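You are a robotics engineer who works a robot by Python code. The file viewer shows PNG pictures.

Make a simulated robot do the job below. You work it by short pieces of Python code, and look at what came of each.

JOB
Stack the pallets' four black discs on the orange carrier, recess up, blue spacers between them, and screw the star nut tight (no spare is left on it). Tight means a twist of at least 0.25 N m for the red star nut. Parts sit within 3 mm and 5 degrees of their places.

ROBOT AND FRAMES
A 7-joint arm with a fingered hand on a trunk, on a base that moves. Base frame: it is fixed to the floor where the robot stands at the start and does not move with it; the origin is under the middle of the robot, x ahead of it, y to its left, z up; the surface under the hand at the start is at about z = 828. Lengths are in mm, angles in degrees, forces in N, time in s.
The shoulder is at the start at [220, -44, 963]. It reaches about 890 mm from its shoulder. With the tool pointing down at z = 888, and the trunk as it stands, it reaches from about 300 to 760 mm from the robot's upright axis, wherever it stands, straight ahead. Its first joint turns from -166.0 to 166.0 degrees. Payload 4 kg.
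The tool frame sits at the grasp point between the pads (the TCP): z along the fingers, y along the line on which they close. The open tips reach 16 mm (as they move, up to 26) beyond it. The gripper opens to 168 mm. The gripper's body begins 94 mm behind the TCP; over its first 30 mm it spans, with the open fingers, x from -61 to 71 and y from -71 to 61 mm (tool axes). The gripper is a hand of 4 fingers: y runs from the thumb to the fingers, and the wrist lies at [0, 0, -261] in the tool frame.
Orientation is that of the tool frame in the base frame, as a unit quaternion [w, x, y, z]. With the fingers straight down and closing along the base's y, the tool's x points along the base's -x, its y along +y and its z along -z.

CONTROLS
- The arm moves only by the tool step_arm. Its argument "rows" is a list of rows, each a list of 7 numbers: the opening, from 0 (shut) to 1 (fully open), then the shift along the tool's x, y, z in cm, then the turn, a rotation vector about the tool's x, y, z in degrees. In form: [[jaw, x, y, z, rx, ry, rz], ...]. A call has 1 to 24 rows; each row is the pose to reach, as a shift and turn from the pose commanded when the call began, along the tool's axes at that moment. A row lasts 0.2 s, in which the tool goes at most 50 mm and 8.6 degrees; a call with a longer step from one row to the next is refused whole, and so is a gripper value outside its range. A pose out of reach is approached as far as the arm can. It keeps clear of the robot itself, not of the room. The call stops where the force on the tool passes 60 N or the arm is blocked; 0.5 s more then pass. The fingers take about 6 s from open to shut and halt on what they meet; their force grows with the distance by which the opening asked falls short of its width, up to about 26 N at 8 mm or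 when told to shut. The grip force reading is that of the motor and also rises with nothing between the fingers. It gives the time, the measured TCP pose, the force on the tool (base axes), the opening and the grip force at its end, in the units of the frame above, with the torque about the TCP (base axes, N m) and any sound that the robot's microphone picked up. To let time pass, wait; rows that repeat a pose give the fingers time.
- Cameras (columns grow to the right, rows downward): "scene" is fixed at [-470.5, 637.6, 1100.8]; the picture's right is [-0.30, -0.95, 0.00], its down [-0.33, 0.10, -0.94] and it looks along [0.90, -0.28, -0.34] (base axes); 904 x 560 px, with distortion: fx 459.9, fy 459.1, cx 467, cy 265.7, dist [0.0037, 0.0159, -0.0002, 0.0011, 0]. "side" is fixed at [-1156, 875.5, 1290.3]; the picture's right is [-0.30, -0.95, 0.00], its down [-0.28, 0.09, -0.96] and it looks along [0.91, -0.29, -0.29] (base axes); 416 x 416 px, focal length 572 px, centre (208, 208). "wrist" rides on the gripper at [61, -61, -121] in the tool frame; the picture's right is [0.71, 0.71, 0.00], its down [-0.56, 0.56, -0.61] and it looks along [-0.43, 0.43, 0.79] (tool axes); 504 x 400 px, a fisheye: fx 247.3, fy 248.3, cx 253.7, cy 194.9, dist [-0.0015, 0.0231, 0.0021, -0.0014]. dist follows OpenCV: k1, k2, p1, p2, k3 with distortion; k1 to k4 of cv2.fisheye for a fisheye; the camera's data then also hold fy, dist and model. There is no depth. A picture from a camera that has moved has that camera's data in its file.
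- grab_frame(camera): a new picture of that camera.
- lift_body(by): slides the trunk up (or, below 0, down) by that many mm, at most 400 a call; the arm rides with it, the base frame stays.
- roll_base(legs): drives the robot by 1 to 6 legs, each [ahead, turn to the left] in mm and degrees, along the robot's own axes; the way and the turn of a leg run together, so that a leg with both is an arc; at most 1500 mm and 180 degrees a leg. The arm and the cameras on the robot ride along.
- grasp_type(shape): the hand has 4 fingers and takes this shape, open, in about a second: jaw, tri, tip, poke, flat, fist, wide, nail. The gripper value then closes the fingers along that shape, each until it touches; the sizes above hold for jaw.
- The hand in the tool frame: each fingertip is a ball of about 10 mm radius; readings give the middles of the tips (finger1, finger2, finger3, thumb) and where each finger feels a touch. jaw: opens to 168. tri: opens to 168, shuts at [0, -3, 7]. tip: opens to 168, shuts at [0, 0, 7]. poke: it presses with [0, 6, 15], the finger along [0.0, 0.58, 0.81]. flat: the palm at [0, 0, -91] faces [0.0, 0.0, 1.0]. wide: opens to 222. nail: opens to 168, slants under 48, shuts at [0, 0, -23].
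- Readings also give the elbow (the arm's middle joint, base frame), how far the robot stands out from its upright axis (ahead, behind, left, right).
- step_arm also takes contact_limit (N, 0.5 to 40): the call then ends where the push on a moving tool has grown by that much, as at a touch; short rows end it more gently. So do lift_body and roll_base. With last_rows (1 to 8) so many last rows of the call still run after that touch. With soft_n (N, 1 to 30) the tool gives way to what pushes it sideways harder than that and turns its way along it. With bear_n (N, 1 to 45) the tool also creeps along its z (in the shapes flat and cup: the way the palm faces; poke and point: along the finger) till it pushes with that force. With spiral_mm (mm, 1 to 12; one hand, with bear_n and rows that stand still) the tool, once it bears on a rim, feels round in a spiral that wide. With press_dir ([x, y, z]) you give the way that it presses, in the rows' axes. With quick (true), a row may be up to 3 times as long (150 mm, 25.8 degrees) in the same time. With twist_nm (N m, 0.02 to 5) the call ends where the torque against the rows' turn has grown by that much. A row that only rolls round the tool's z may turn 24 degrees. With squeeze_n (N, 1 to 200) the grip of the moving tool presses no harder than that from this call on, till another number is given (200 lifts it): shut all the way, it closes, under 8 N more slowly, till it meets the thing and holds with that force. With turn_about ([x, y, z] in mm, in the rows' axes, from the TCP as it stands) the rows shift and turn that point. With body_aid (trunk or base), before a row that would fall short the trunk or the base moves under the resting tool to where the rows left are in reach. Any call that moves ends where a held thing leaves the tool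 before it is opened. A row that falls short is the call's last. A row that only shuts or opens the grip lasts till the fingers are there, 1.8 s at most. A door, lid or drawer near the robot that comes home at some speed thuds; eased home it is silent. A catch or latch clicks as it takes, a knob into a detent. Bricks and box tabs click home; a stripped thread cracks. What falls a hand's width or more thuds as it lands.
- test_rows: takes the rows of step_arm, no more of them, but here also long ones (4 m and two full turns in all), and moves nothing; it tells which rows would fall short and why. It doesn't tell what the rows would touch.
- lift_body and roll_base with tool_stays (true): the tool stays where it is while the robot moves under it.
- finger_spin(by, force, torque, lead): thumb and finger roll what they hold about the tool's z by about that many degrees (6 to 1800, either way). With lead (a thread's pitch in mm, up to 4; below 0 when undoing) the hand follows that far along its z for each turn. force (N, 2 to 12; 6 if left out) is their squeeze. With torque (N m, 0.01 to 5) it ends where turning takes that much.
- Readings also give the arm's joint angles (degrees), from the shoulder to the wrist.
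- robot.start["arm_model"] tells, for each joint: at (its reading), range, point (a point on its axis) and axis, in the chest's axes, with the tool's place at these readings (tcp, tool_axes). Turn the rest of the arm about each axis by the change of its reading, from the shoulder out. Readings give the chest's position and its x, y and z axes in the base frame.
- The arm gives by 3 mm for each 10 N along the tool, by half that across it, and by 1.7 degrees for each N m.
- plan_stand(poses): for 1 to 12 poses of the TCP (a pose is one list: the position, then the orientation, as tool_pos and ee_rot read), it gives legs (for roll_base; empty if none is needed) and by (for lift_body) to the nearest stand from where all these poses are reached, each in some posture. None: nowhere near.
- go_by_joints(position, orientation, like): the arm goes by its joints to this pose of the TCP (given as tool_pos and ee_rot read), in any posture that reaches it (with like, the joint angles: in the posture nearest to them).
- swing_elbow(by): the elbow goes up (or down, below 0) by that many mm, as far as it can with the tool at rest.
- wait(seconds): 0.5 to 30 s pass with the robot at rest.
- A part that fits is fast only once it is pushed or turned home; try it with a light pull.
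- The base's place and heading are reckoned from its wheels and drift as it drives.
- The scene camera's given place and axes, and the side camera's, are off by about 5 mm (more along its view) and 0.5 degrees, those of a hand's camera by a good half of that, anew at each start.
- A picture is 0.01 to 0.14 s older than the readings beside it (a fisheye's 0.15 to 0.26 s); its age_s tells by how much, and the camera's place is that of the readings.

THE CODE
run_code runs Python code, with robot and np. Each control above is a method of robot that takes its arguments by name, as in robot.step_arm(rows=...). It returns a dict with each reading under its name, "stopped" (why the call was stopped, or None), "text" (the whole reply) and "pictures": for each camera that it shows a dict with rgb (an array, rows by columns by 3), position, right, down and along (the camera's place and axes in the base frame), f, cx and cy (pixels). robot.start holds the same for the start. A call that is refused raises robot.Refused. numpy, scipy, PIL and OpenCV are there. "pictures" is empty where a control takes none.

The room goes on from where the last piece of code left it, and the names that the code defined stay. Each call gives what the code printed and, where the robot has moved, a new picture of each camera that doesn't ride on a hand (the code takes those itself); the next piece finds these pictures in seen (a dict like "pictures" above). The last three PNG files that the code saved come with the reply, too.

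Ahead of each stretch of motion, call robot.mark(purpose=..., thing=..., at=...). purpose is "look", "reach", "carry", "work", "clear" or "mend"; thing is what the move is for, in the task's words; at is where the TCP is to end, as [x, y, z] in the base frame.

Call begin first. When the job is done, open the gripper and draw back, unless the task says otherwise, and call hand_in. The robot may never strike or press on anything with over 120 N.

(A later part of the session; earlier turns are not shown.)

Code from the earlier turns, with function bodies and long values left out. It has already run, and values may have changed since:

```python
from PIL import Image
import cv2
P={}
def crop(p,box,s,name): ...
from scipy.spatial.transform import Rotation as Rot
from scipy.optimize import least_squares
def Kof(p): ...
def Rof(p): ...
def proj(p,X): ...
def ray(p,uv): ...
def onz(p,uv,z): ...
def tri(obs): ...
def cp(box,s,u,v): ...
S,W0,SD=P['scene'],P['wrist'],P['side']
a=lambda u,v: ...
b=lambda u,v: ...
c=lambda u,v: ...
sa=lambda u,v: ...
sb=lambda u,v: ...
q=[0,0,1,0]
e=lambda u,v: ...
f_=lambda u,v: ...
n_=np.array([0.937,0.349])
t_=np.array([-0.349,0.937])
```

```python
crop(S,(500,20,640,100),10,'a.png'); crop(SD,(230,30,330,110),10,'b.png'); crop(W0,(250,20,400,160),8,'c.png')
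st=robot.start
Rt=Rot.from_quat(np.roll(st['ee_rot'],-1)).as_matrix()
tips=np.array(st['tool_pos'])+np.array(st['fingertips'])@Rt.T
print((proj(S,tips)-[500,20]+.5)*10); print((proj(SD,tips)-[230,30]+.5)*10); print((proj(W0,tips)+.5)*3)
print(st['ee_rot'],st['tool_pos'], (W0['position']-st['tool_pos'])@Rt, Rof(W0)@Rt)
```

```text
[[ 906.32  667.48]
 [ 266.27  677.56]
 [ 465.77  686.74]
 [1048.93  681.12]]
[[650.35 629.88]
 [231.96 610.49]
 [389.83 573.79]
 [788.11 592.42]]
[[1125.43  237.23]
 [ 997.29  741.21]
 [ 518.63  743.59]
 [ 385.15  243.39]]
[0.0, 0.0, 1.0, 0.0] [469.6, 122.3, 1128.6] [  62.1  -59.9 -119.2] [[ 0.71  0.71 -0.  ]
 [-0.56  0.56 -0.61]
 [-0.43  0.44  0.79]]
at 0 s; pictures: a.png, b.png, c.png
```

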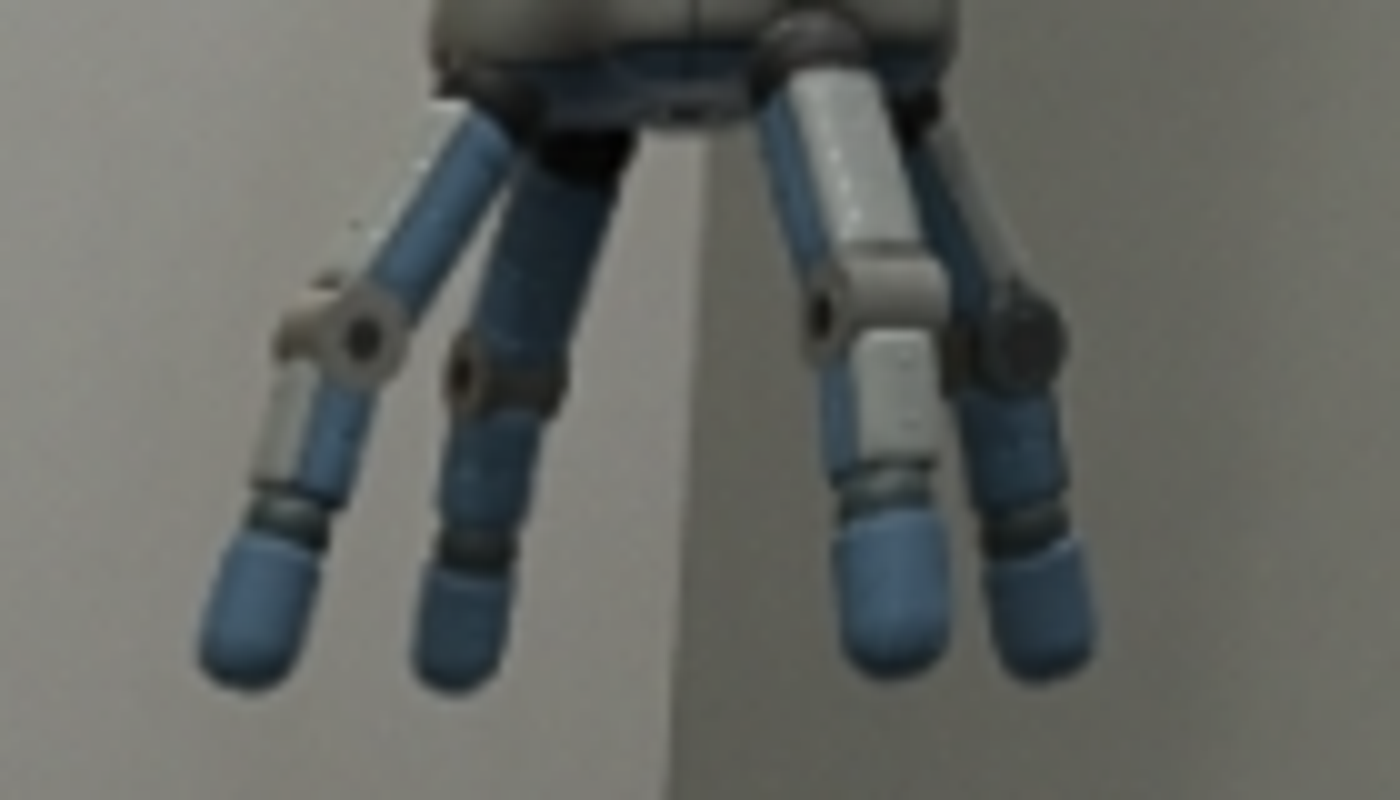

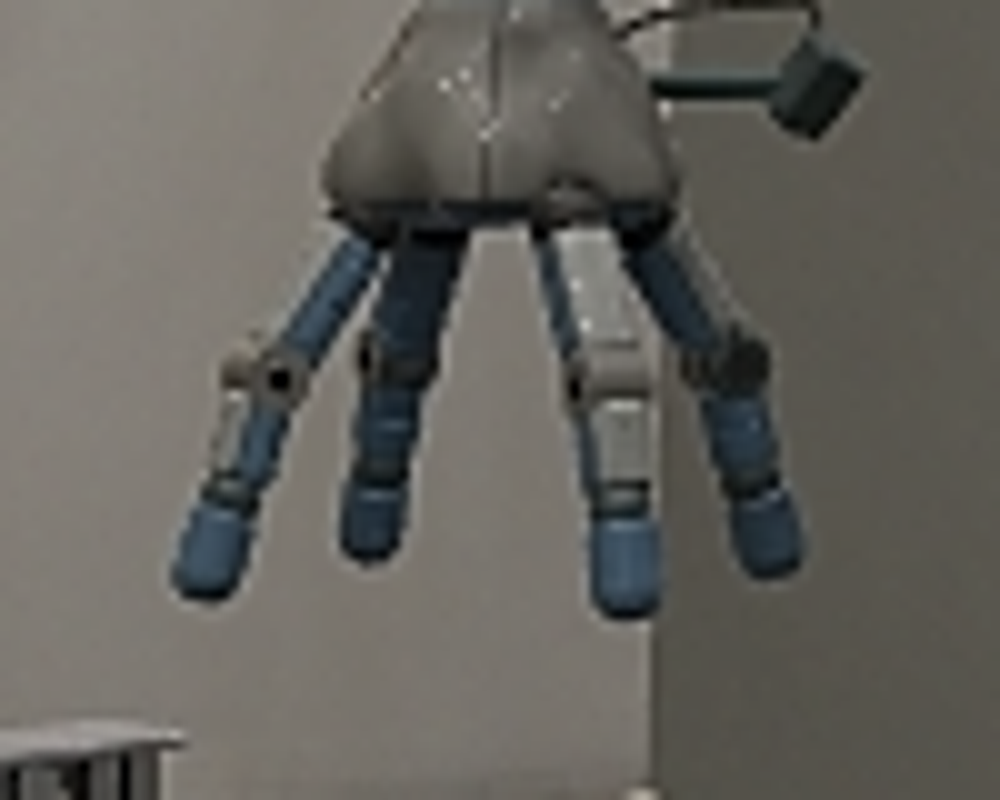

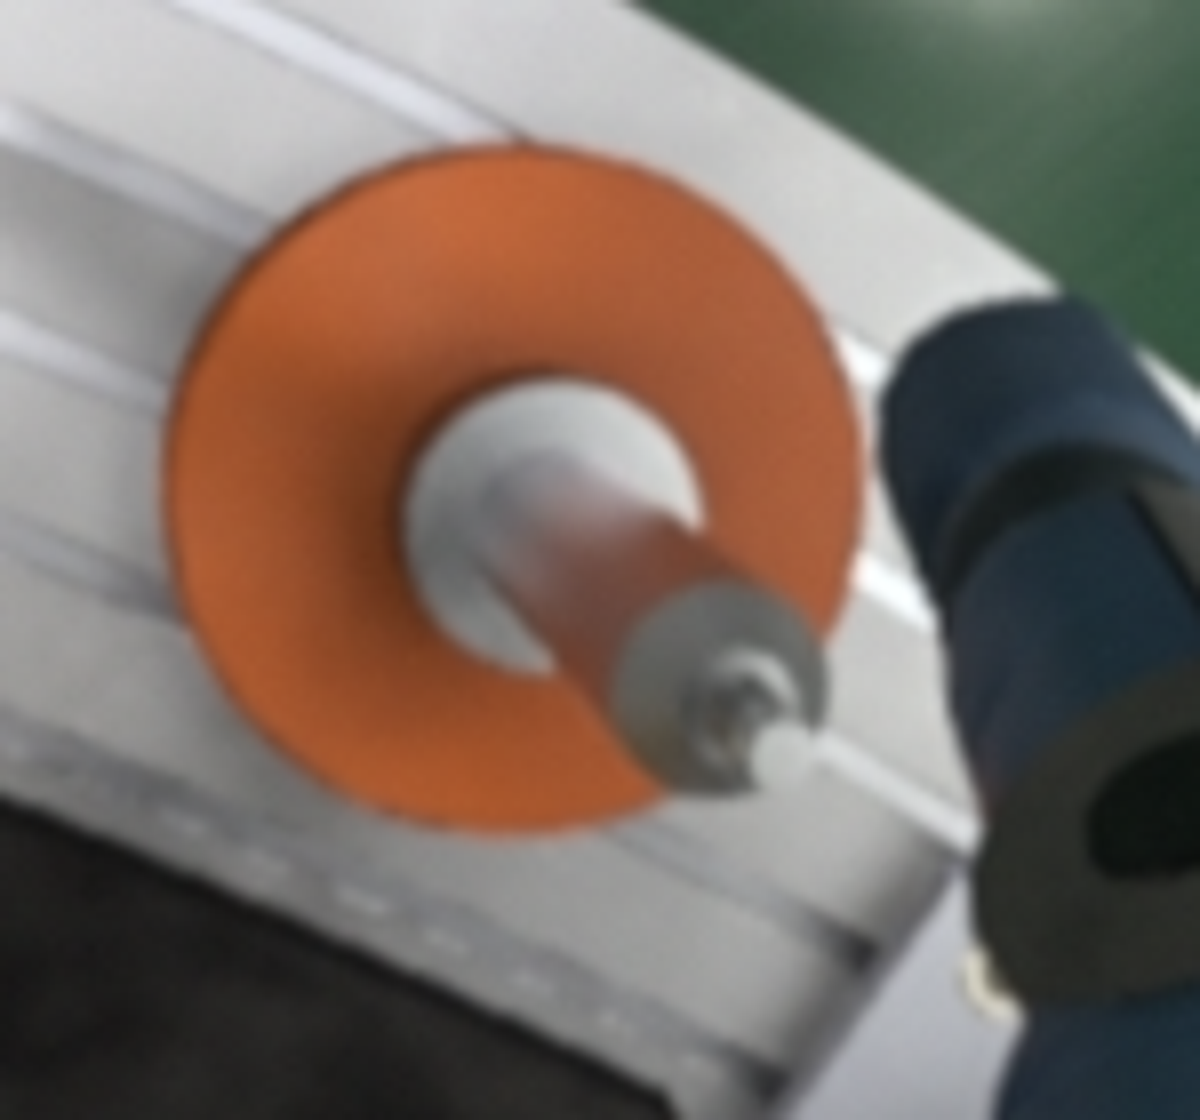

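```python
def adj(p,d):
    p2=dict(p); R=Rot.from_rotvec(np.radians(d[3:6])).as_matrix()@Rof(p)
    p2['position']=p['position']+np.array(d[:3])@Rof(p); p2['right'],p2['down'],p2['along']=R; return p2
g=lambda u,v:cp((500,20),10,u,v); h=lambda u,v:cp((230,30),10,u,v); c8=lambda u,v:cp((250,20),8,u,v); c6=lambda u,v:cp((250,170),6,u,v)
pts={'stud':[(0,b(470,170)),(2,c8(784,757)),(1,sb(419,108))],
'peg':[(0,b(888,437)),(2,c(524,50)),(1,sb(909,357))],
'nut':[(0,b(1010,422)),(2,c(355,17)),(1,sb(1065,346))],
'ps1':[(0,b(362,498)),(2,c(691,391)),(1,sb(335,428))],'ps2':[(0,b(12,571)),(2,c(960,502))],'ps3':[(0,b(113,441)),(2,c(610,585)),(1,sb(68,355))],
'bFR':[(0,a(1428,401)),(1,sa(1303,339)),(2,c(1126,426))],'bFL':[(0,a(447,629)),(1,sa(598,495)),(2,c6(1284,192))],
'corner':[(0,(257,336)),(2,c(1498,515))],
'collar':[(0,b(451,549)),(2,c8(552,527)),(1,sb(411,484))],
'A':[(0,a(583,332)),(1,sa(645,285))],'B':[(0,a(1058,275)),(1,sa(1003,238))],'C':[(0,a(424,238)),(1,sa(452,203))],'D':[(0,a(850,178)),(1,sa(791,147))]}
names=list(pts); cams=[S,SD,W0]
tipobs=[(0,0,g(892,628)),(0,1,g(252,640)),(0,2,g(457,648)),(0,3,g(1044,636)),(1,0,h(626,586)),(1,1,h(207,568)),(1,2,h(371,532)),(1,3,h(770,545)),(2,1,c(1004,742)),(2,2,c(516,745))]
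tips2=tips+[.5,.1,-.5]
X0=np.array([tri([(cams[i],uv) for i,uv in pts[k]])[0] for k in names])
def res(x):
    cs=[adj(cams[i],x[6*i:6*i+6]) for i in range(3)]; X=dict(zip(names,x[18:].reshape(-1,3))); r=[]
    for k in names:
        for i,uv in pts[k]: r+=list((proj(cs[i],X[k])[0]-uv)/0.5)
    for i,j,uv in tipobs: r+=list((proj(cs[i],tips2[j])[0]-uv)/(0.7 if i<2 else 2))
    for i in range(3): r+=list(x[6*i:6*i+6]/np.array([3,3,5,.35,.35,.35])/(1 if i<2 else .55))
    r+=[(X[k][2]-X['A'][2])/.3 for k in 'BCD']+[(X['ps1'][2]-X['ps2'][2])/.3,(X['ps1'][2]-X['ps3'][2])/.3,(X['bFR'][2]-X['bFL'][2])/.3,(X['corner'][2]-828)/2]
    r+=list((X['stud']-X['collar'])[:2]/.3)
    r+=[(proj(cs[2],X['D'])[0][1]-c6(420,620)[1])/1]
    return np.array(r)
s=least_squares(res,np.r_[np.zeros(18),X0.ravel()],loss='soft_l1')
print(s.x[:18].reshape(3,6),np.abs(s.fun).max(),s.cost)
X=dict(zip(names,s.x[18:].reshape(-1,3)))
for k in names: print(k,X[k],X[k][:2]@n_,X[k][:2]@t_)
dS,dSD,dW=s.x[:18].reshape(3,6)
S2=adj(S,dS);W2=adj(W0,dW)
def onaxis(p,uv,xy):
    d=ray(p,uv)[0];o=p['position'];t=((np.array(xy[:2])-o[:2])@d[:2])/(d[:2]@d[:2]);Q=o+t*d
    return Q[2],np.cross(d[:2]/np.linalg.norm(d[:2]),Q[:2]-xy[:2])
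def oncyl(p,uv,xy,r):
    d=ray(p,uv)[0];o=p['position'];w=o[:2]-xy[:2];A=d[:2]@d[:2];B=w@d[:2];C=w@w-r*r
    t=(-B-np.sqrt(max(B*B-A*C,0)))/A; return (o+t*d)[2]
for nm,uv in dict(shaftL=b(414,255),shaftR=b(516,255),studL=b(454,228),studR=b(486,228),colL=b(366,550),colR=b(536,550),orL=b(236,612),orR=b(663,620)).items(): print(nm,onaxis(S2,uv,X['stud']))
for nm,uv in dict(L=b(809,445),R=b(961,448),pL=b(850,437),pR=b(926,437)).items(): print('sp',nm,onaxis(S2,uv,X['peg']))
print([oncyl(S2,b(883,v),X['peg'],29) for v in (463,490,516,543)])
for nm,uv in dict(L=b(937,428),R=b(1081,428),bR=b(1062,490)).items(): print('nut',nm,onaxis(S2,uv,X['nut']))
print([oncyl(S2,b(1010,v),X['nut'],r_) for v,r_ in ((440,27),(477,27),(502,22))])
for nm,uv in dict(L=a(346,355),R=a(810,320),hL=a(533,334),hR=a(634,329),hubL=a(505,337),hubR=a(657,331)).items(): print('A',nm,onaxis(S2,uv,X['A']))
print([oncyl(S2,a(590,v),X['A'],78) for v in (392,441)])
```

```text
[[ 0.48 -0.77  1.14  0.39  0.05 -0.46]
 [ 0.94  0.82 -0.61  0.37 -0.11 -0.27]
 [-0.63 -0.33  1.71  0.05 -0.07 -0.1 ]] 1.7262536301010982 9.948964355449935
stud [394.46 193.47 998.08] 437.13437707912016 43.61711937271201
peg [466.82 -33.86 878.58] 425.59001164500785 -194.64597733361208
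nut [ 506.6  -121.4   870.29] 432.31303757253454 -290.556112120084
ps1 [555.83 153.15 848.18] 574.2651980014845 -50.481883773751214
ps2 [489.65 325.52 848.13] 572.4125720433674 134.12165659910963
ps3 [701.   208.16 848.2 ] 729.4842773861408 -49.60719993445495
bFR [373.12 356.39 847.13] 473.99245393786634 203.72021811104307
bFL [232.88 715.57 847.1 ] 467.93972371216165 589.2160107741153
corner [ 78.75 733.79 828.01] 329.8872361975508 660.0799649815626
collar [394.48 193.34 867.11] 437.1029412370712 43.48633957995791
A [383.46 671.71 899.01] 593.7313656144258 495.56063849053265
B [418.06 494.28 899.01] 564.2239153012448 317.239413592279
C [580.85 738.99 898.98] 802.162434761499 489.7129595833984
D [658.36 552.9  899.02] 809.8433886456719 288.30040892919
shaftL (np.float64(969.6528595787596), array(17.55))
shaftR (np.float64(970.1291327901163), array(-16.71))
studL (np.float64(978.8488416138198), array(4.54))
studR (np.float64(978.9836280380964), array(-6.17))
colL (np.float64(866.1004453886051), array(29.61))
colR (np.float64(868.0341527812395), array(-29.68))
orL (np.float64(842.9664237756778), array(75.06))
orR (np.float64(845.5488543336802), array(-74.88))
sp L (np.float64(873.1990884508461), array(29.57))
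sp R (np.float64(875.140726380194), array(-28.08))
sp pL (np.float64(877.1624391878125), array(14.18))
sp pR (np.float64(878.7094932405206), array(-14.54))
[np.float64(873.2493799093696), np.float64(862.6150039435138), np.float64(852.301624075905), np.float64(841.5139789182952)]
nut L (np.float64(866.5655266202558), array(28.4))
nut R (np.float64(869.9574456241592), array(-28.3))
nut bR (np.float64(843.334326367767), array(-24.12))
[np.float64(868.3074276373052), np.float64(852.908057637819), np.float64(841.3255651742602)]
A L (np.float64(900.0576672942975), array(78.12))
A R (np.float64(898.1840662710372), array(-79.06))
A hL (np.float64(900.1985858524096), array(16.87))
A hR (np.float64(898.857196310273), array(-17.36))
A hubL (np.float64(900.0954529409662), array(26.27))
A hubR (np.float64(897.4835785692768), array(-25.16))
[np.float64(897.5146788346556), np.float64(880.9067014295392)]
at 0 s; pictures: none, as the robot has not moved
```

```python
import warnings; warnings.filterwarnings('ignore')
R0=np.diag([-1.,1,-1])
def Ryaw(y): return Rot.from_euler('z',y,degrees=True).as_matrix()@R0
def Rq(q): return Rot.from_quat(np.roll(q,-1)).as_matrix()
def yawof(R): M=R@R0; return np.degrees(np.arctan2(M[1,0],M[0,0]))
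cmd=dict(p=np.array([470.,122.3,1128.]),yaw=0.,jaw=1.)
LOG=[]
def path(wps,vmax=42,wmax=8,acc=14,blend=35):
    # wps: list of (x,y,z,yaw,jaw); corners rounded, eased ends
    Pn=np.array([list(cmd['p'])+[cmd['yaw'],cmd['jaw']]]+[list(w) for w in wps],float)
    def ln(a,b): return max(np.linalg.norm(b[:3]-a[:3]),abs(b[3]-a[3])*vmax/wmax,1e-6)
    Q=[Pn[0]]
    for i in range(1,len(Pn)-1):
        l0,l1=ln(Pn[i-1],Pn[i]),ln(Pn[i],Pn[i+1]); r=min(blend,l0*.5,l1*.5)
        A=Pn[i]+(Pn[i-1]-Pn[i])*r/l0; B=Pn[i]+(Pn[i+1]-Pn[i])*r/l1
        for u in np.linspace(0,1,12): Q.append((1-u)**2*A+2*u*(1-u)*Pn[i]+u*u*B)
    Q.append(Pn[-1]); Q=np.array(Q); s=np.r_[0,np.cumsum([ln(Q[i],Q[i+1]) for i in range(len(Q)-1)])]
    for N in range(1,200):
        v=np.array([min(vmax,acc*(i+.7),acc*(N-i-.3)) for i in range(N)])
        if v.sum()>=s[-1]: break
    ss=np.cumsum(v)/v.sum()*s[-1]
    return np.array([np.interp(ss,s,Q[:,k]) for k in range(5)]).T
def torows(T):
    R=Ryaw(cmd['yaw'])
    return [[float(np.clip(w[4],0,1))]+[float(x) for x in (w[:3]-cmd['p'])@R/10]+[0.,0.,float(-(w[3]-cmd['yaw']))] for w in np.array(T,float)]
def show(r):
    R=Rq(r['ee_rot'])
    print('t',r['t'],'stop',r['stopped'],'pos',r['tool_pos'],'cmd',cmd['p'],'yaw %.1f'%yawof(R),'tilt',np.degrees(R[:2,2]),'F',r['force'],'M',r['moment'],'gap',r['finger_gap'],'gf',r['grasp_force'])
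def run(T,full=False,**kw):
    global last
    T=np.array(T,float)
    for i in range(0,len(T),24):
        C=T[i:i+24]; r=robot.step_arm(rows=torows(C),**kw); last=r; LOG.append(r)
        if r['stopped']:
            cmd.update(p=np.array(r['tool_pos']),jaw=C[-1,4]); y=yawof(Rq(r['ee_rot'])); cmd['yaw']=y+360*round((cmd['yaw']-y)/360)
            print(r['text']); return r
        cmd.update(p=C[-1,:3].copy(),yaw=C[-1,3],jaw=C[-1,4])
    print(r['text']) if full else show(r)
    return r
def go(wps,full=False,vmax=42,acc=14,blend=35,**kw): return run(path(wps,vmax=vmax,acc=acc,blend=blend),full=full,**kw)
def cam(c='wrist'): return robot.grab_frame(camera=c)['pictures'][c]
def circ(c,r,n=90): u=np.linspace(0,2*np.pi,n); return np.c_[c[0]+r*np.cos(u),c[1]+r*np.sin(u),np.full(n,c[2])]
def over(p,curves,name,box=(0,0,504,400),s=3,gamma=1.0):
    im=(255*(p['rgb']/255.)**gamma).astype(np.uint8)
    im=Image.fromarray(im).crop(box); im=np.array(im.resize((int(im.width*s),int(im.height*s)),Image.BICUBIC))
    for C in curves:
        for u,v in (proj(p,C)-box[:2]+.5)*s-.5: cv2.circle(im,(int(round(u)),int(round(v))),1,(0,255,0),-1)
    Image.fromarray(im).save(name)
T=path([(420,480,1060,52,1),(418,494,965,56,1)],blend=80)
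print(len(T),robot.test_rows(rows=torows(np.r_[T,[[418,494,898,56,1]]]))['text'])
robot.mark(purpose='reach',thing='first black disc',at=[418,494,899])
r=run(T,full=True)
W1=cam(); over(adj(W1,dW),[circ(X['B'],79),circ(X['B'],18),circ(X['A'],79),circ(X['D'],79),circ(X['C'],79)],'a.png',gamma=.6)
print((W1['position']-r['tool_pos'])@Rq(r['ee_rot']))
```

```text
14 every row is in reach
fingertips at the last pose, as now bent (base frame): [[366.0, 417.0, 890.0], [341.0, 546.0, 890.0], [470.0, 571.0, 890.0], [496.0, 442.0, 890.0]]
t: 3.4
tool_pos: [418.5, 494.8, 961.9]
ee_rot: [-0.003, -0.47, 0.883, 0.0]
force: [0.2, -0.5, -0.1]
moment: [0.02, 0.01, 0.0]
finger_gap: 168.1
grasp_force: 0.0
shape: jaw
fingertips: [[93.7, -0.2, 6.8], [0.2, 93.0, 7.1], [-93.1, 0.9, 6.8], [-0.4, -93.1, 7.1]]
joint angles: [-19.9, -45.3, 39.6, 57.3, -0.2, 83.3, -80.6]
elbow: [295.8, 234.3, 1224.4]
joints allow a turn about the tool's z of: [260.0, -150.0]
trunk travel left (down, up): [-527.0, 63.0]
robot x, y, heading: [1.4, -1.6, -0.1]
stands out: [511.0, 255.0, 587.0, 267.0]
chest position: [0.2, 0.3, 1042.8]
chest axes: [[1.0, 0.0, 0.0], [0.0, 1.0, -0.0003], [0.0, 0.0003, 1.0]]
[  61.41  -59.26 -120.54]
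at 3 s; pictures: scene, side, a.png
```

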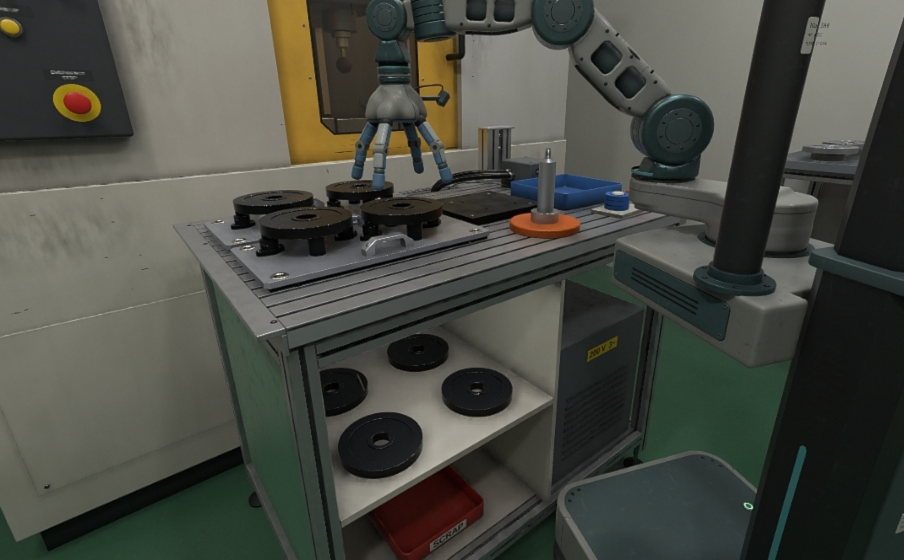

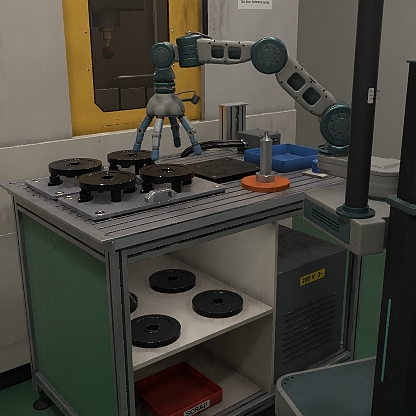

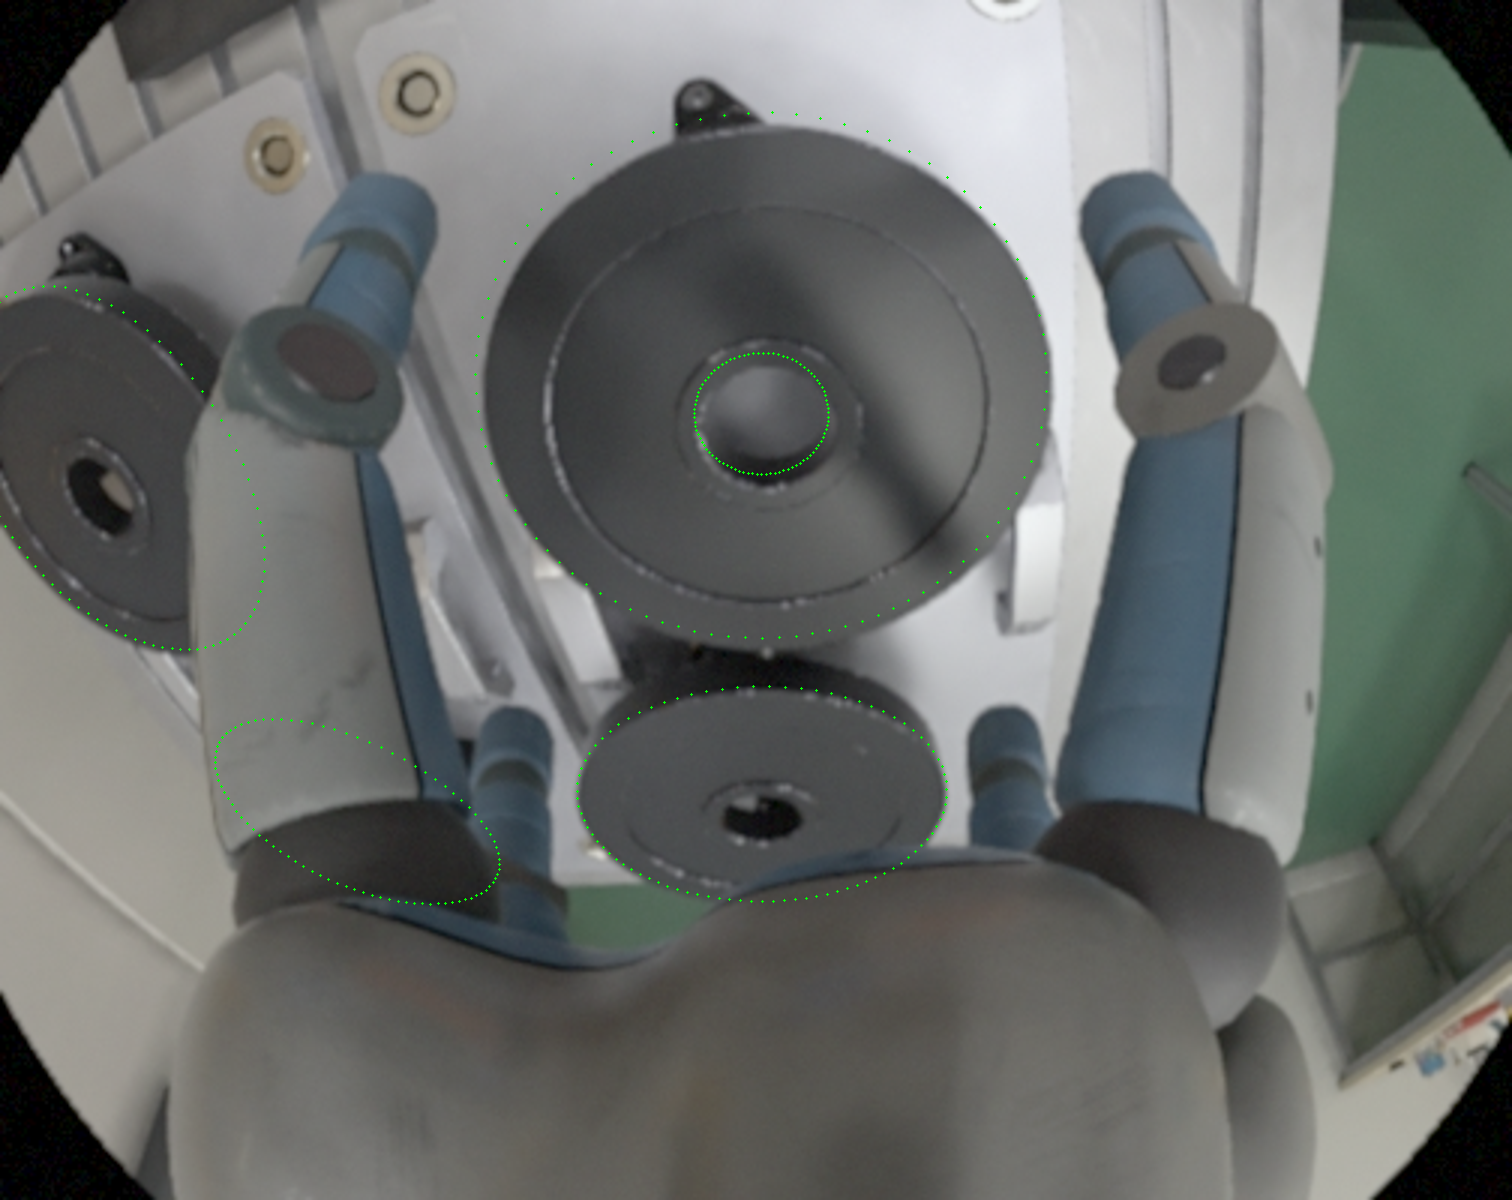

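```python
from scipy.ndimage import map_coordinates, gaussian_filter1d
def edges(p,c,r,w=6,ang=None,chan=None,sign=0,thr=2):
    im=p['rgb'].astype(float); G=im.mean(2) if chan is None else im@np.array(chan,float)
    ang=np.arange(0,360,3) if ang is None else np.array(ang); rr=np.arange(r-w,r+w,.1); E=[]
    for u in np.radians(ang):
        Pp=np.c_[c[0]+rr*np.cos(u),c[1]+rr*np.sin(u),np.full(len(rr),c[2])]; uv=proj(p,Pp)
        if uv.min()<1 or uv[:,0].max()>G.shape[1]-2 or uv[:,1].max()>G.shape[0]-2: continue
        L=np.linalg.norm(uv[-1]-uv[0])/len(rr)
        v=map_coordinates(G,uv[:,::-1].T,order=1); d=gaussian_filter1d(v,.7/L,order=1,mode='nearest')/L
        d=np.abs(d) if sign==0 else d*sign; k=d.argmax()
        if d[k]>thr and 2<k<len(rr)-3: E.append(uv[k])
    return np.array(E)
def fitc(p,E,c,r,fixr=False):
    if fixr: f=lambda x:np.hypot(*(onz(p,E,x[2])[:,:2]-x[:2]).T)-r; x0=np.array(c,float)
    else: Q=onz(p,E,c[2])[:,:2]; f=lambda x:np.hypot(*(Q-x[:2]).T)-x[2]; x0=np.array([c[0],c[1],r],float)
    s=least_squares(f,x0,loss='soft_l1',f_scale=.5); s=least_squares(f,s.x,loss='cauchy',f_scale=.3)
    return s.x,(np.abs(s.fun)<.6).sum(),len(E)
for Wx in (W1,adj(W1,dW)):
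    E=edges(Wx,[416,497,899],79,w=6,sign=1)
    for z in (896,899,902): print(z,fitc(Wx,E,[416,497,z],79))
    print('fixr80',fitc(Wx,E,[416,497,899],80,True))
    print('A',onz(Wx,c(762,818),899),'D',onz(Wx,c(101,497),899))
    print('tri B',tri([(Wx,c(769,425)),(S2,a(1058,275))]),'A',tri([(Wx,c(762,818)),(S2,a(583,332))]),'D',tri([(Wx,c(101,497)),(S2,a(850,178))]))
print('bush',tri([(W1,c(418,95)),(W0,c6(461,221))]),tri([(W1,c(276,156)),(W0,c6(380,322))]))
print('bush',tri([(adj(W1,dW),c(418,95)),(W2,c6(461,221))]),tri([(adj(W1,dW),c(276,156)),(W2,c6(380,322))]))
am=robot.start['arm_model']
def FK(qs,chest=(0.2,.1,1042.8),axes=np.eye(3)):
    R=np.eye(3);t=np.zeros(3)
    for q_,q0,p_,ax in zip(qs,am['at'],am['point'],am['axis']):
        Rj=Rot.from_rotvec(np.radians(q_-q0)*np.array(ax)/np.linalg.norm(ax)).as_matrix(); tj=np.array(p_)-Rj@p_
        t=R@tj+t;R=R@Rj
    A=np.array(axes).T
    return A@(R@am['tcp']+t)+chest, A@R@np.array(am['tool_axes']).T
print(FK(r['joint angles'],r['chest position'],r['chest axes'])[0], W1['position'], Rof(W1)@Rq(r['ee_rot'])*100)
tp=lambda r:np.array(r['tool_pos'])+np.array(r['fingertips'])@Rq(r['ee_rot']).T
def ball(p,c,r=10): u=np.linspace(0,2*np.pi,30)[:,None]; return c+r*(np.cos(u)*p['right']+np.sin(u)*p['down'])
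Sx=adj(seen['scene'],dS)
over(Sx,[ball(Sx,x) for x in tp(r)]+[circ([416,497,899],79),circ([416,497,881],79)],'a.png',box=(330,110,480,260),s=8,gamma=.6)
```

```text
896 (array([414.67, 499.08,  81.54]), np.int64(87), 102)
899 (array([414.98, 497.67,  80.23]), np.int64(87), 102)
902 (array([415.29, 496.25,  78.92]), np.int64(87), 102)
fixr80 (array([415.03, 497.42, 899.53]), np.int64(87), 102)
A [382.26 674.79 899.  ] D [660.22 556.74 899.  ]
tri B (array([415.13, 495.4 , 900.01]), [0.5, 0.5]) A (array([382.6 , 672.16, 900.02]), [0.7, 0.7]) D (array([657.24, 554.13, 900.36]), [1.2, 1.2])
896 (array([414.89, 499.38,  80.89]), np.int64(89), 102)
899 (array([415.2 , 497.96,  79.57]), np.int64(90), 102)
902 (array([415.52, 496.55,  78.26]), np.int64(90), 102)
fixr80 (array([415.1 , 498.42, 898.03]), np.int64(89), 102)
A [382.88 673.91 899.  ] D [657.97 556.01 899.  ]
tri B (array([415.38, 495.51, 900.03]), [0.6, 0.6]) A (array([383.13, 672.06, 899.73]), [0.5, 0.5]) D (array([655.51, 553.97, 900.33]), [0.8, 0.8])
bush (array([539.74, 422.36, 844.2 ]), [1.4, 1.4]) (array([592.59, 442.46, 845.02]), [2.1, 2.1])
bush (array([540.2 , 423.37, 842.77]), [0.8, 0.8]) (array([593.2 , 443.53, 843.31]), [1.4, 1.4])
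[418.3  494.97 962.55] [ 434.   411.1 1082.6] [[ 70.69  70.74   0.38]
 [-55.66  55.96 -61.42]
 [-43.66  43.21  78.92]]
at 3 s; pictures: a.png
```

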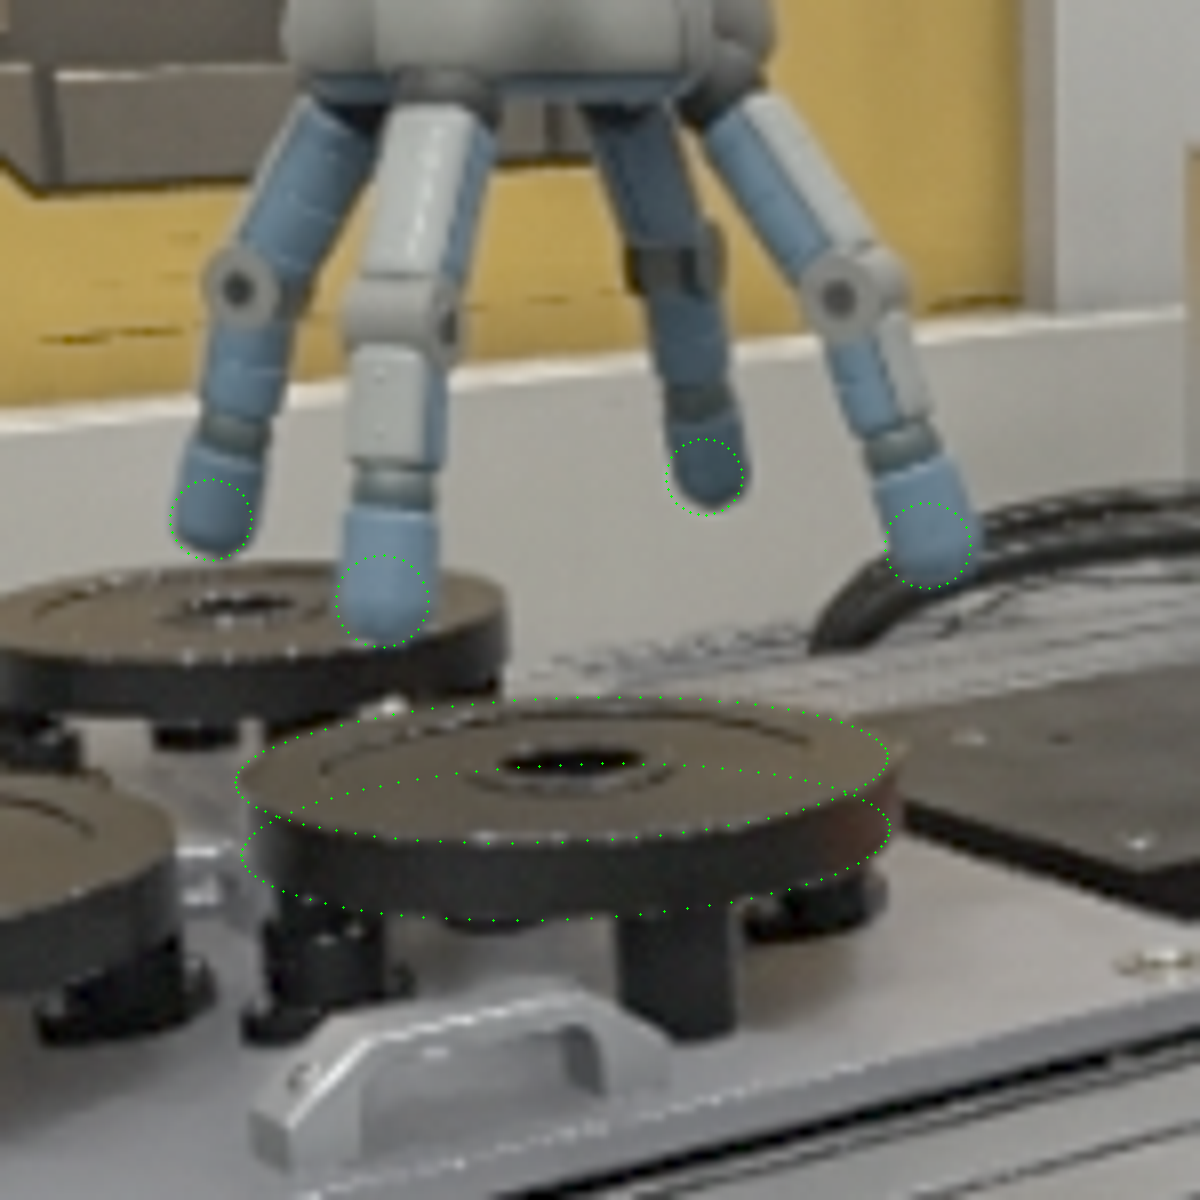

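```python
go([(414.8,495,923,56,1)])
r=go([(414.8,495,903,56,1)],contact_limit=6)
Wg=cam()
for Wx in (Wg,adj(Wg,dW)):
    E=edges(Wx,[415,496,899],80,w=4,sign=1)
    print(fitc(Wx,E,[415,496,899],80,True),fitc(Wx,E,[415,496,899],80))
over(Wg,[circ([415,496,899],80),circ([415,496,899],18)]+[ball(Wg,x) for x in tp(r)],'b.png',gamma=.6)
Sx=adj(cam('scene'),dS)
over(Sx,[ball(Sx,x) for x in tp(r)],'a.png',box=(330,140,480,260),s=8,gamma=.6)
```

```text
t 4.5 stop None pos [413.6, 495.1, 921.4] cmd [414.8 495.  923. ] yaw 56.1 tilt [-0.3  -0.16] F [0.2, 1.0, -0.5] M [0.02, 0.01, 0.03] gap 168.1 gf 0.0
t 5.8 stop None pos [414.6, 494.8, 901.5] cmd [414.8 495.  903. ] yaw 56.1 tilt [-0.3  -0.16] F [-0.2, 0.2, -0.1] M [0.01, -0.01, 0.0] gap 168.1 gf 0.0
(array([415.21, 495.46, 900.68]), np.int64(43), 74) (array([415.  , 496.61,  81.08]), np.int64(43), 74)
(array([415.41, 496.45, 899.34]), np.int64(43), 76) (array([415.36, 496.67,  80.21]), np.int64(43), 76)
at 6 s; pictures: scene, side, b.png, a.png
```

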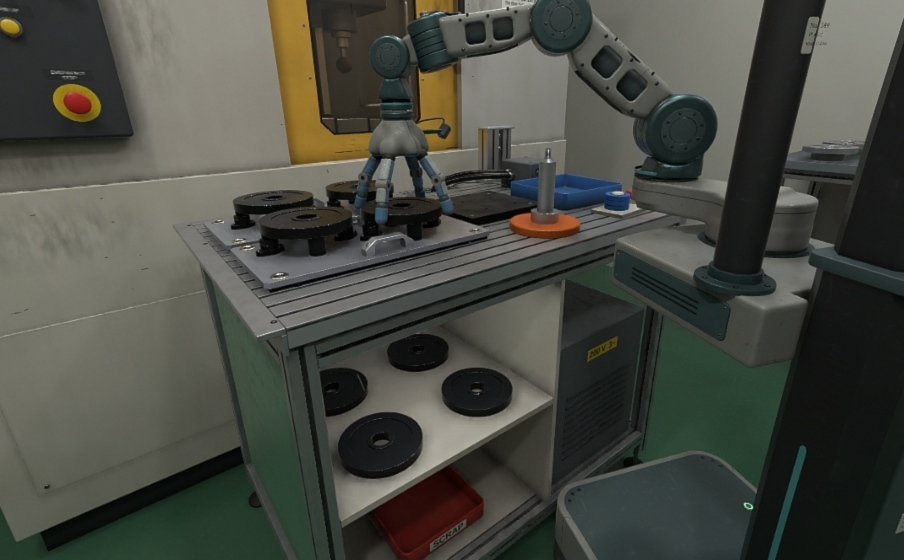

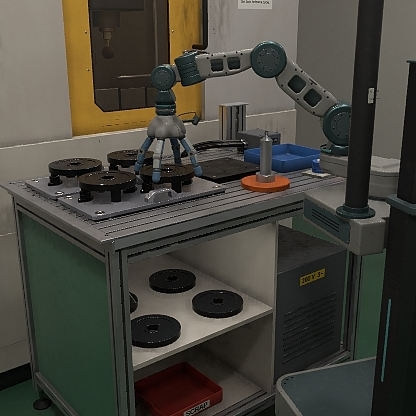

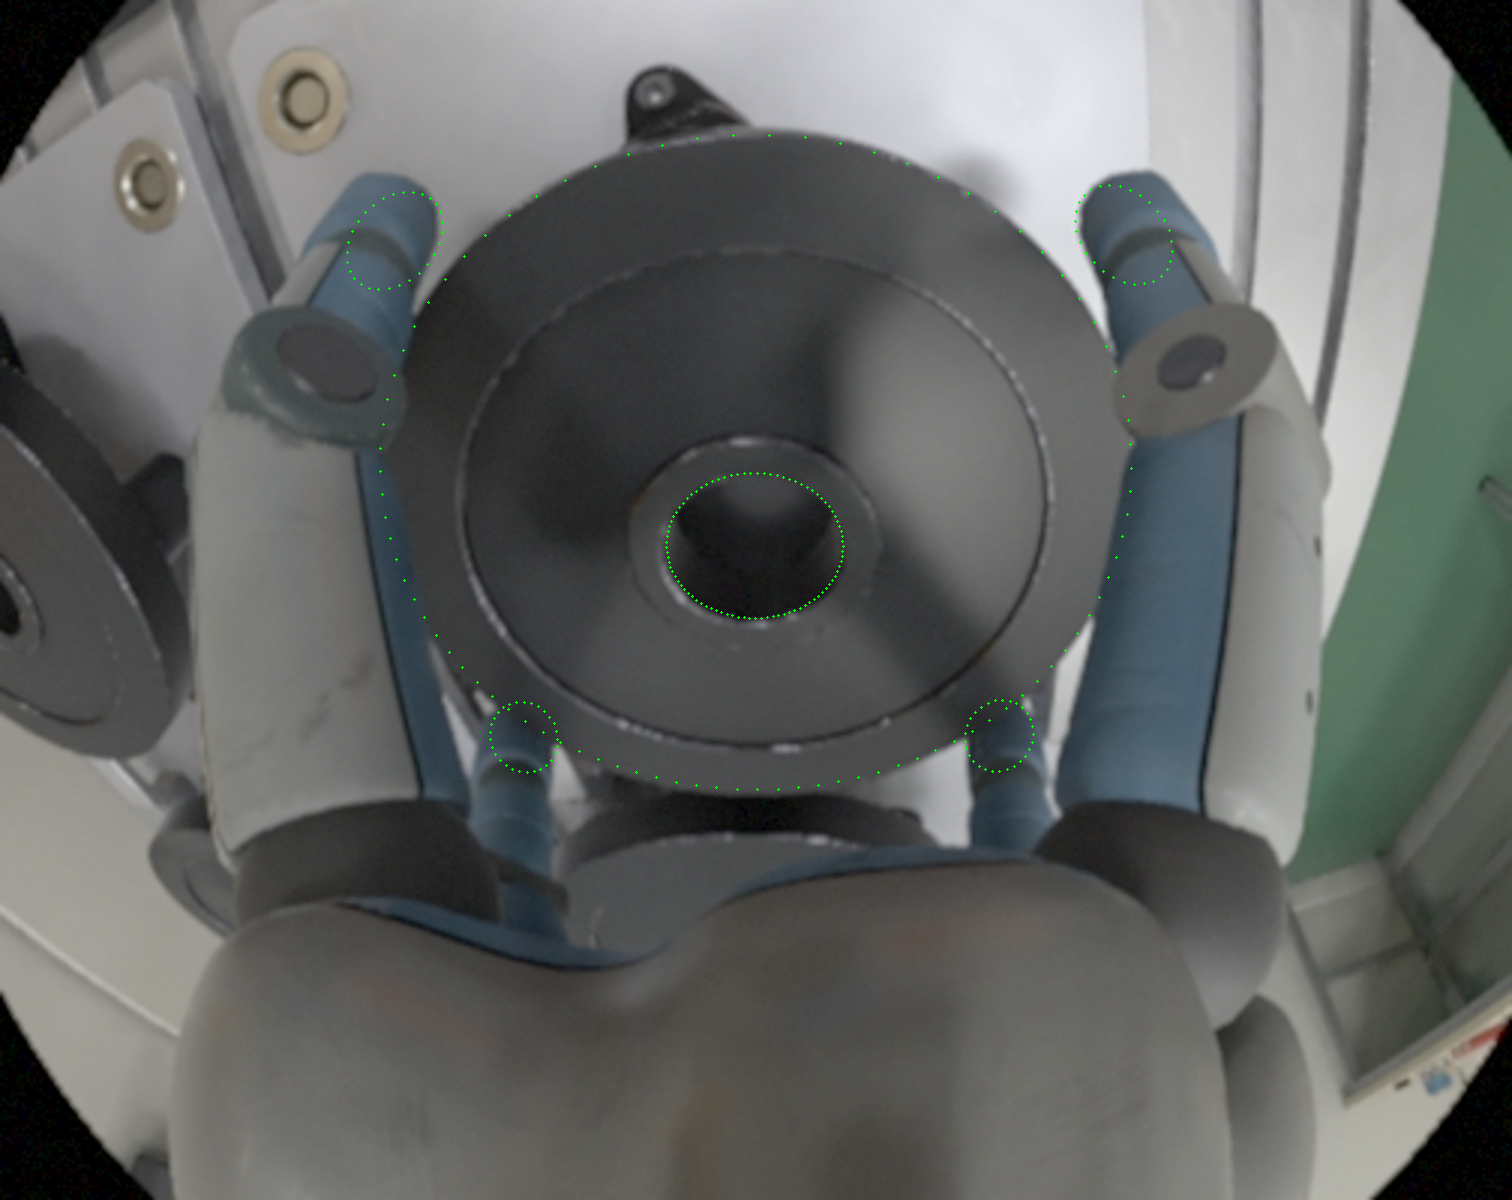

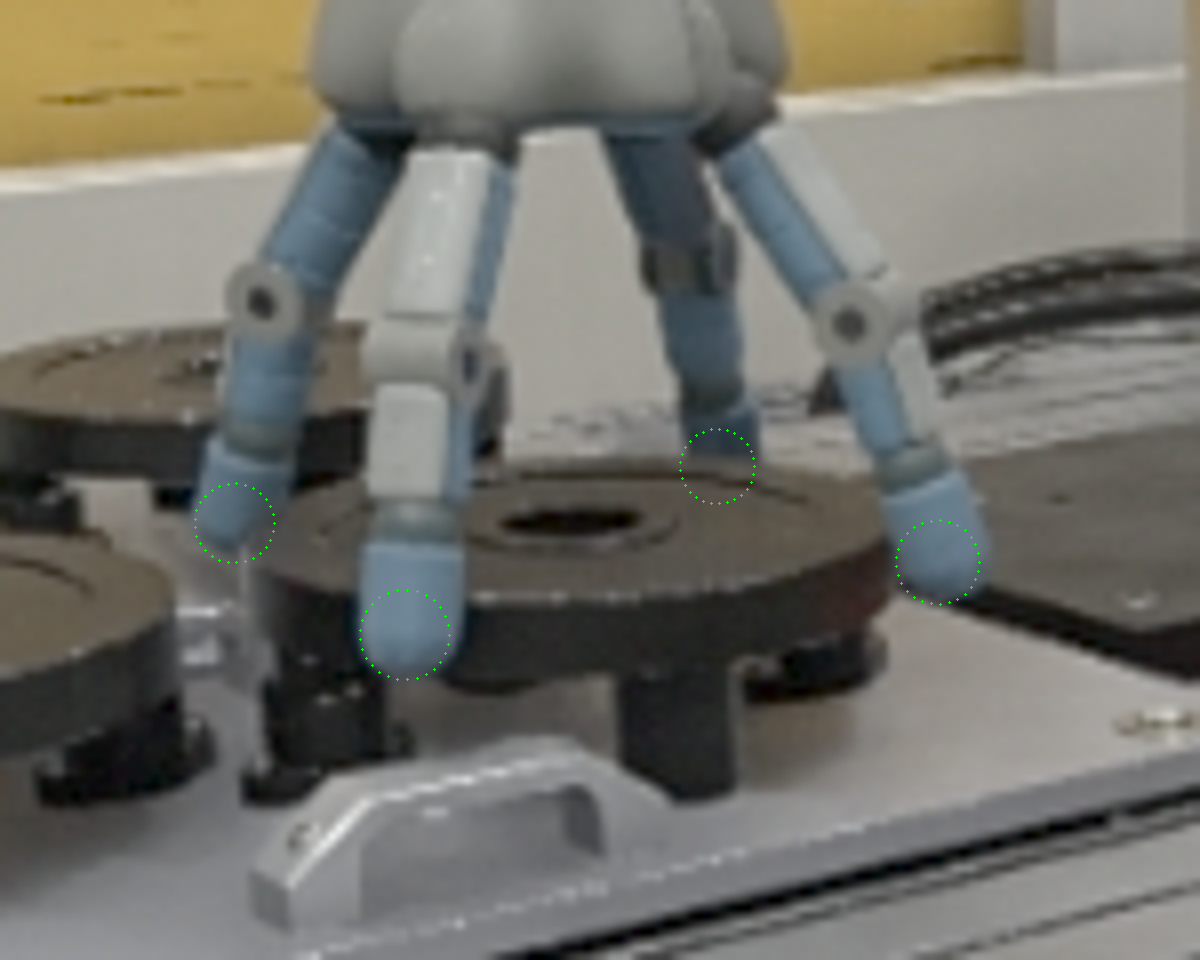

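```python
def here(jaw=None,dz=0): return list(cmd['p']+[0,0,dz])+[cmd['yaw'],cmd['jaw'] if jaw is None else jaw]
r=run([here(0.8)],full=True)
Wh=cam()
over(Wh,[circ([415,496,899],80),circ([415,496,899],18)]+[ball(Wh,x) for x in tp(r)],'b.png',gamma=.6,s=2)
Sx=adj(cam('scene'),dS)
over(Sx,[ball(Sx,x) for x in tp(r)],'a.png',box=(330,140,480,260),s=6,gamma=.6)
```

```text
t: 6.9
tool_pos: [415.1, 494.9, 902.0]
ee_rot: [-0.003, -0.47, 0.883, 0.0]
force: [0.3, 1.0, 0.3]
mean force: [0.5, 0.37, 0.35]
moment: [0.0, 0.07, 0.03]
finger_gap: 155.2
grasp_force: 25.9
shape: jaw
fingertips: [[85.6, 0.1, 7.9], [-0.5, 87.3, 6.9], [-87.6, -0.4, 7.0], [-0.1, -85.8, 6.9]]
touch: [[78.6, 0.3, 4.4], [0.8, 81.6, 2.9], [-80.9, -0.7, 3.0], [-0.2, -78.7, 3.3]]
joint angles: [-16.9, -49.3, 42.7, 63.9, -0.3, 73.5, -79.4]
elbow: [301.0, 238.8, 1213.5]
joints allow a turn about the tool's z of: [260.0, -90.0]
trunk travel left (down, up): [-527.0, 63.0]
robot x, y, heading: [1.4, -1.6, -0.1]
stands out: [501.0, 255.0, 583.0, 267.0]
chest position: [0.3, 0.3, 1042.9]
chest axes: [[1.0, 0.0, -0.0001], [0.0, 1.0, -0.0003], [0.0001, 0.0003, 1.0]]
at 7 s; pictures: scene, side, b.png, a.png
```

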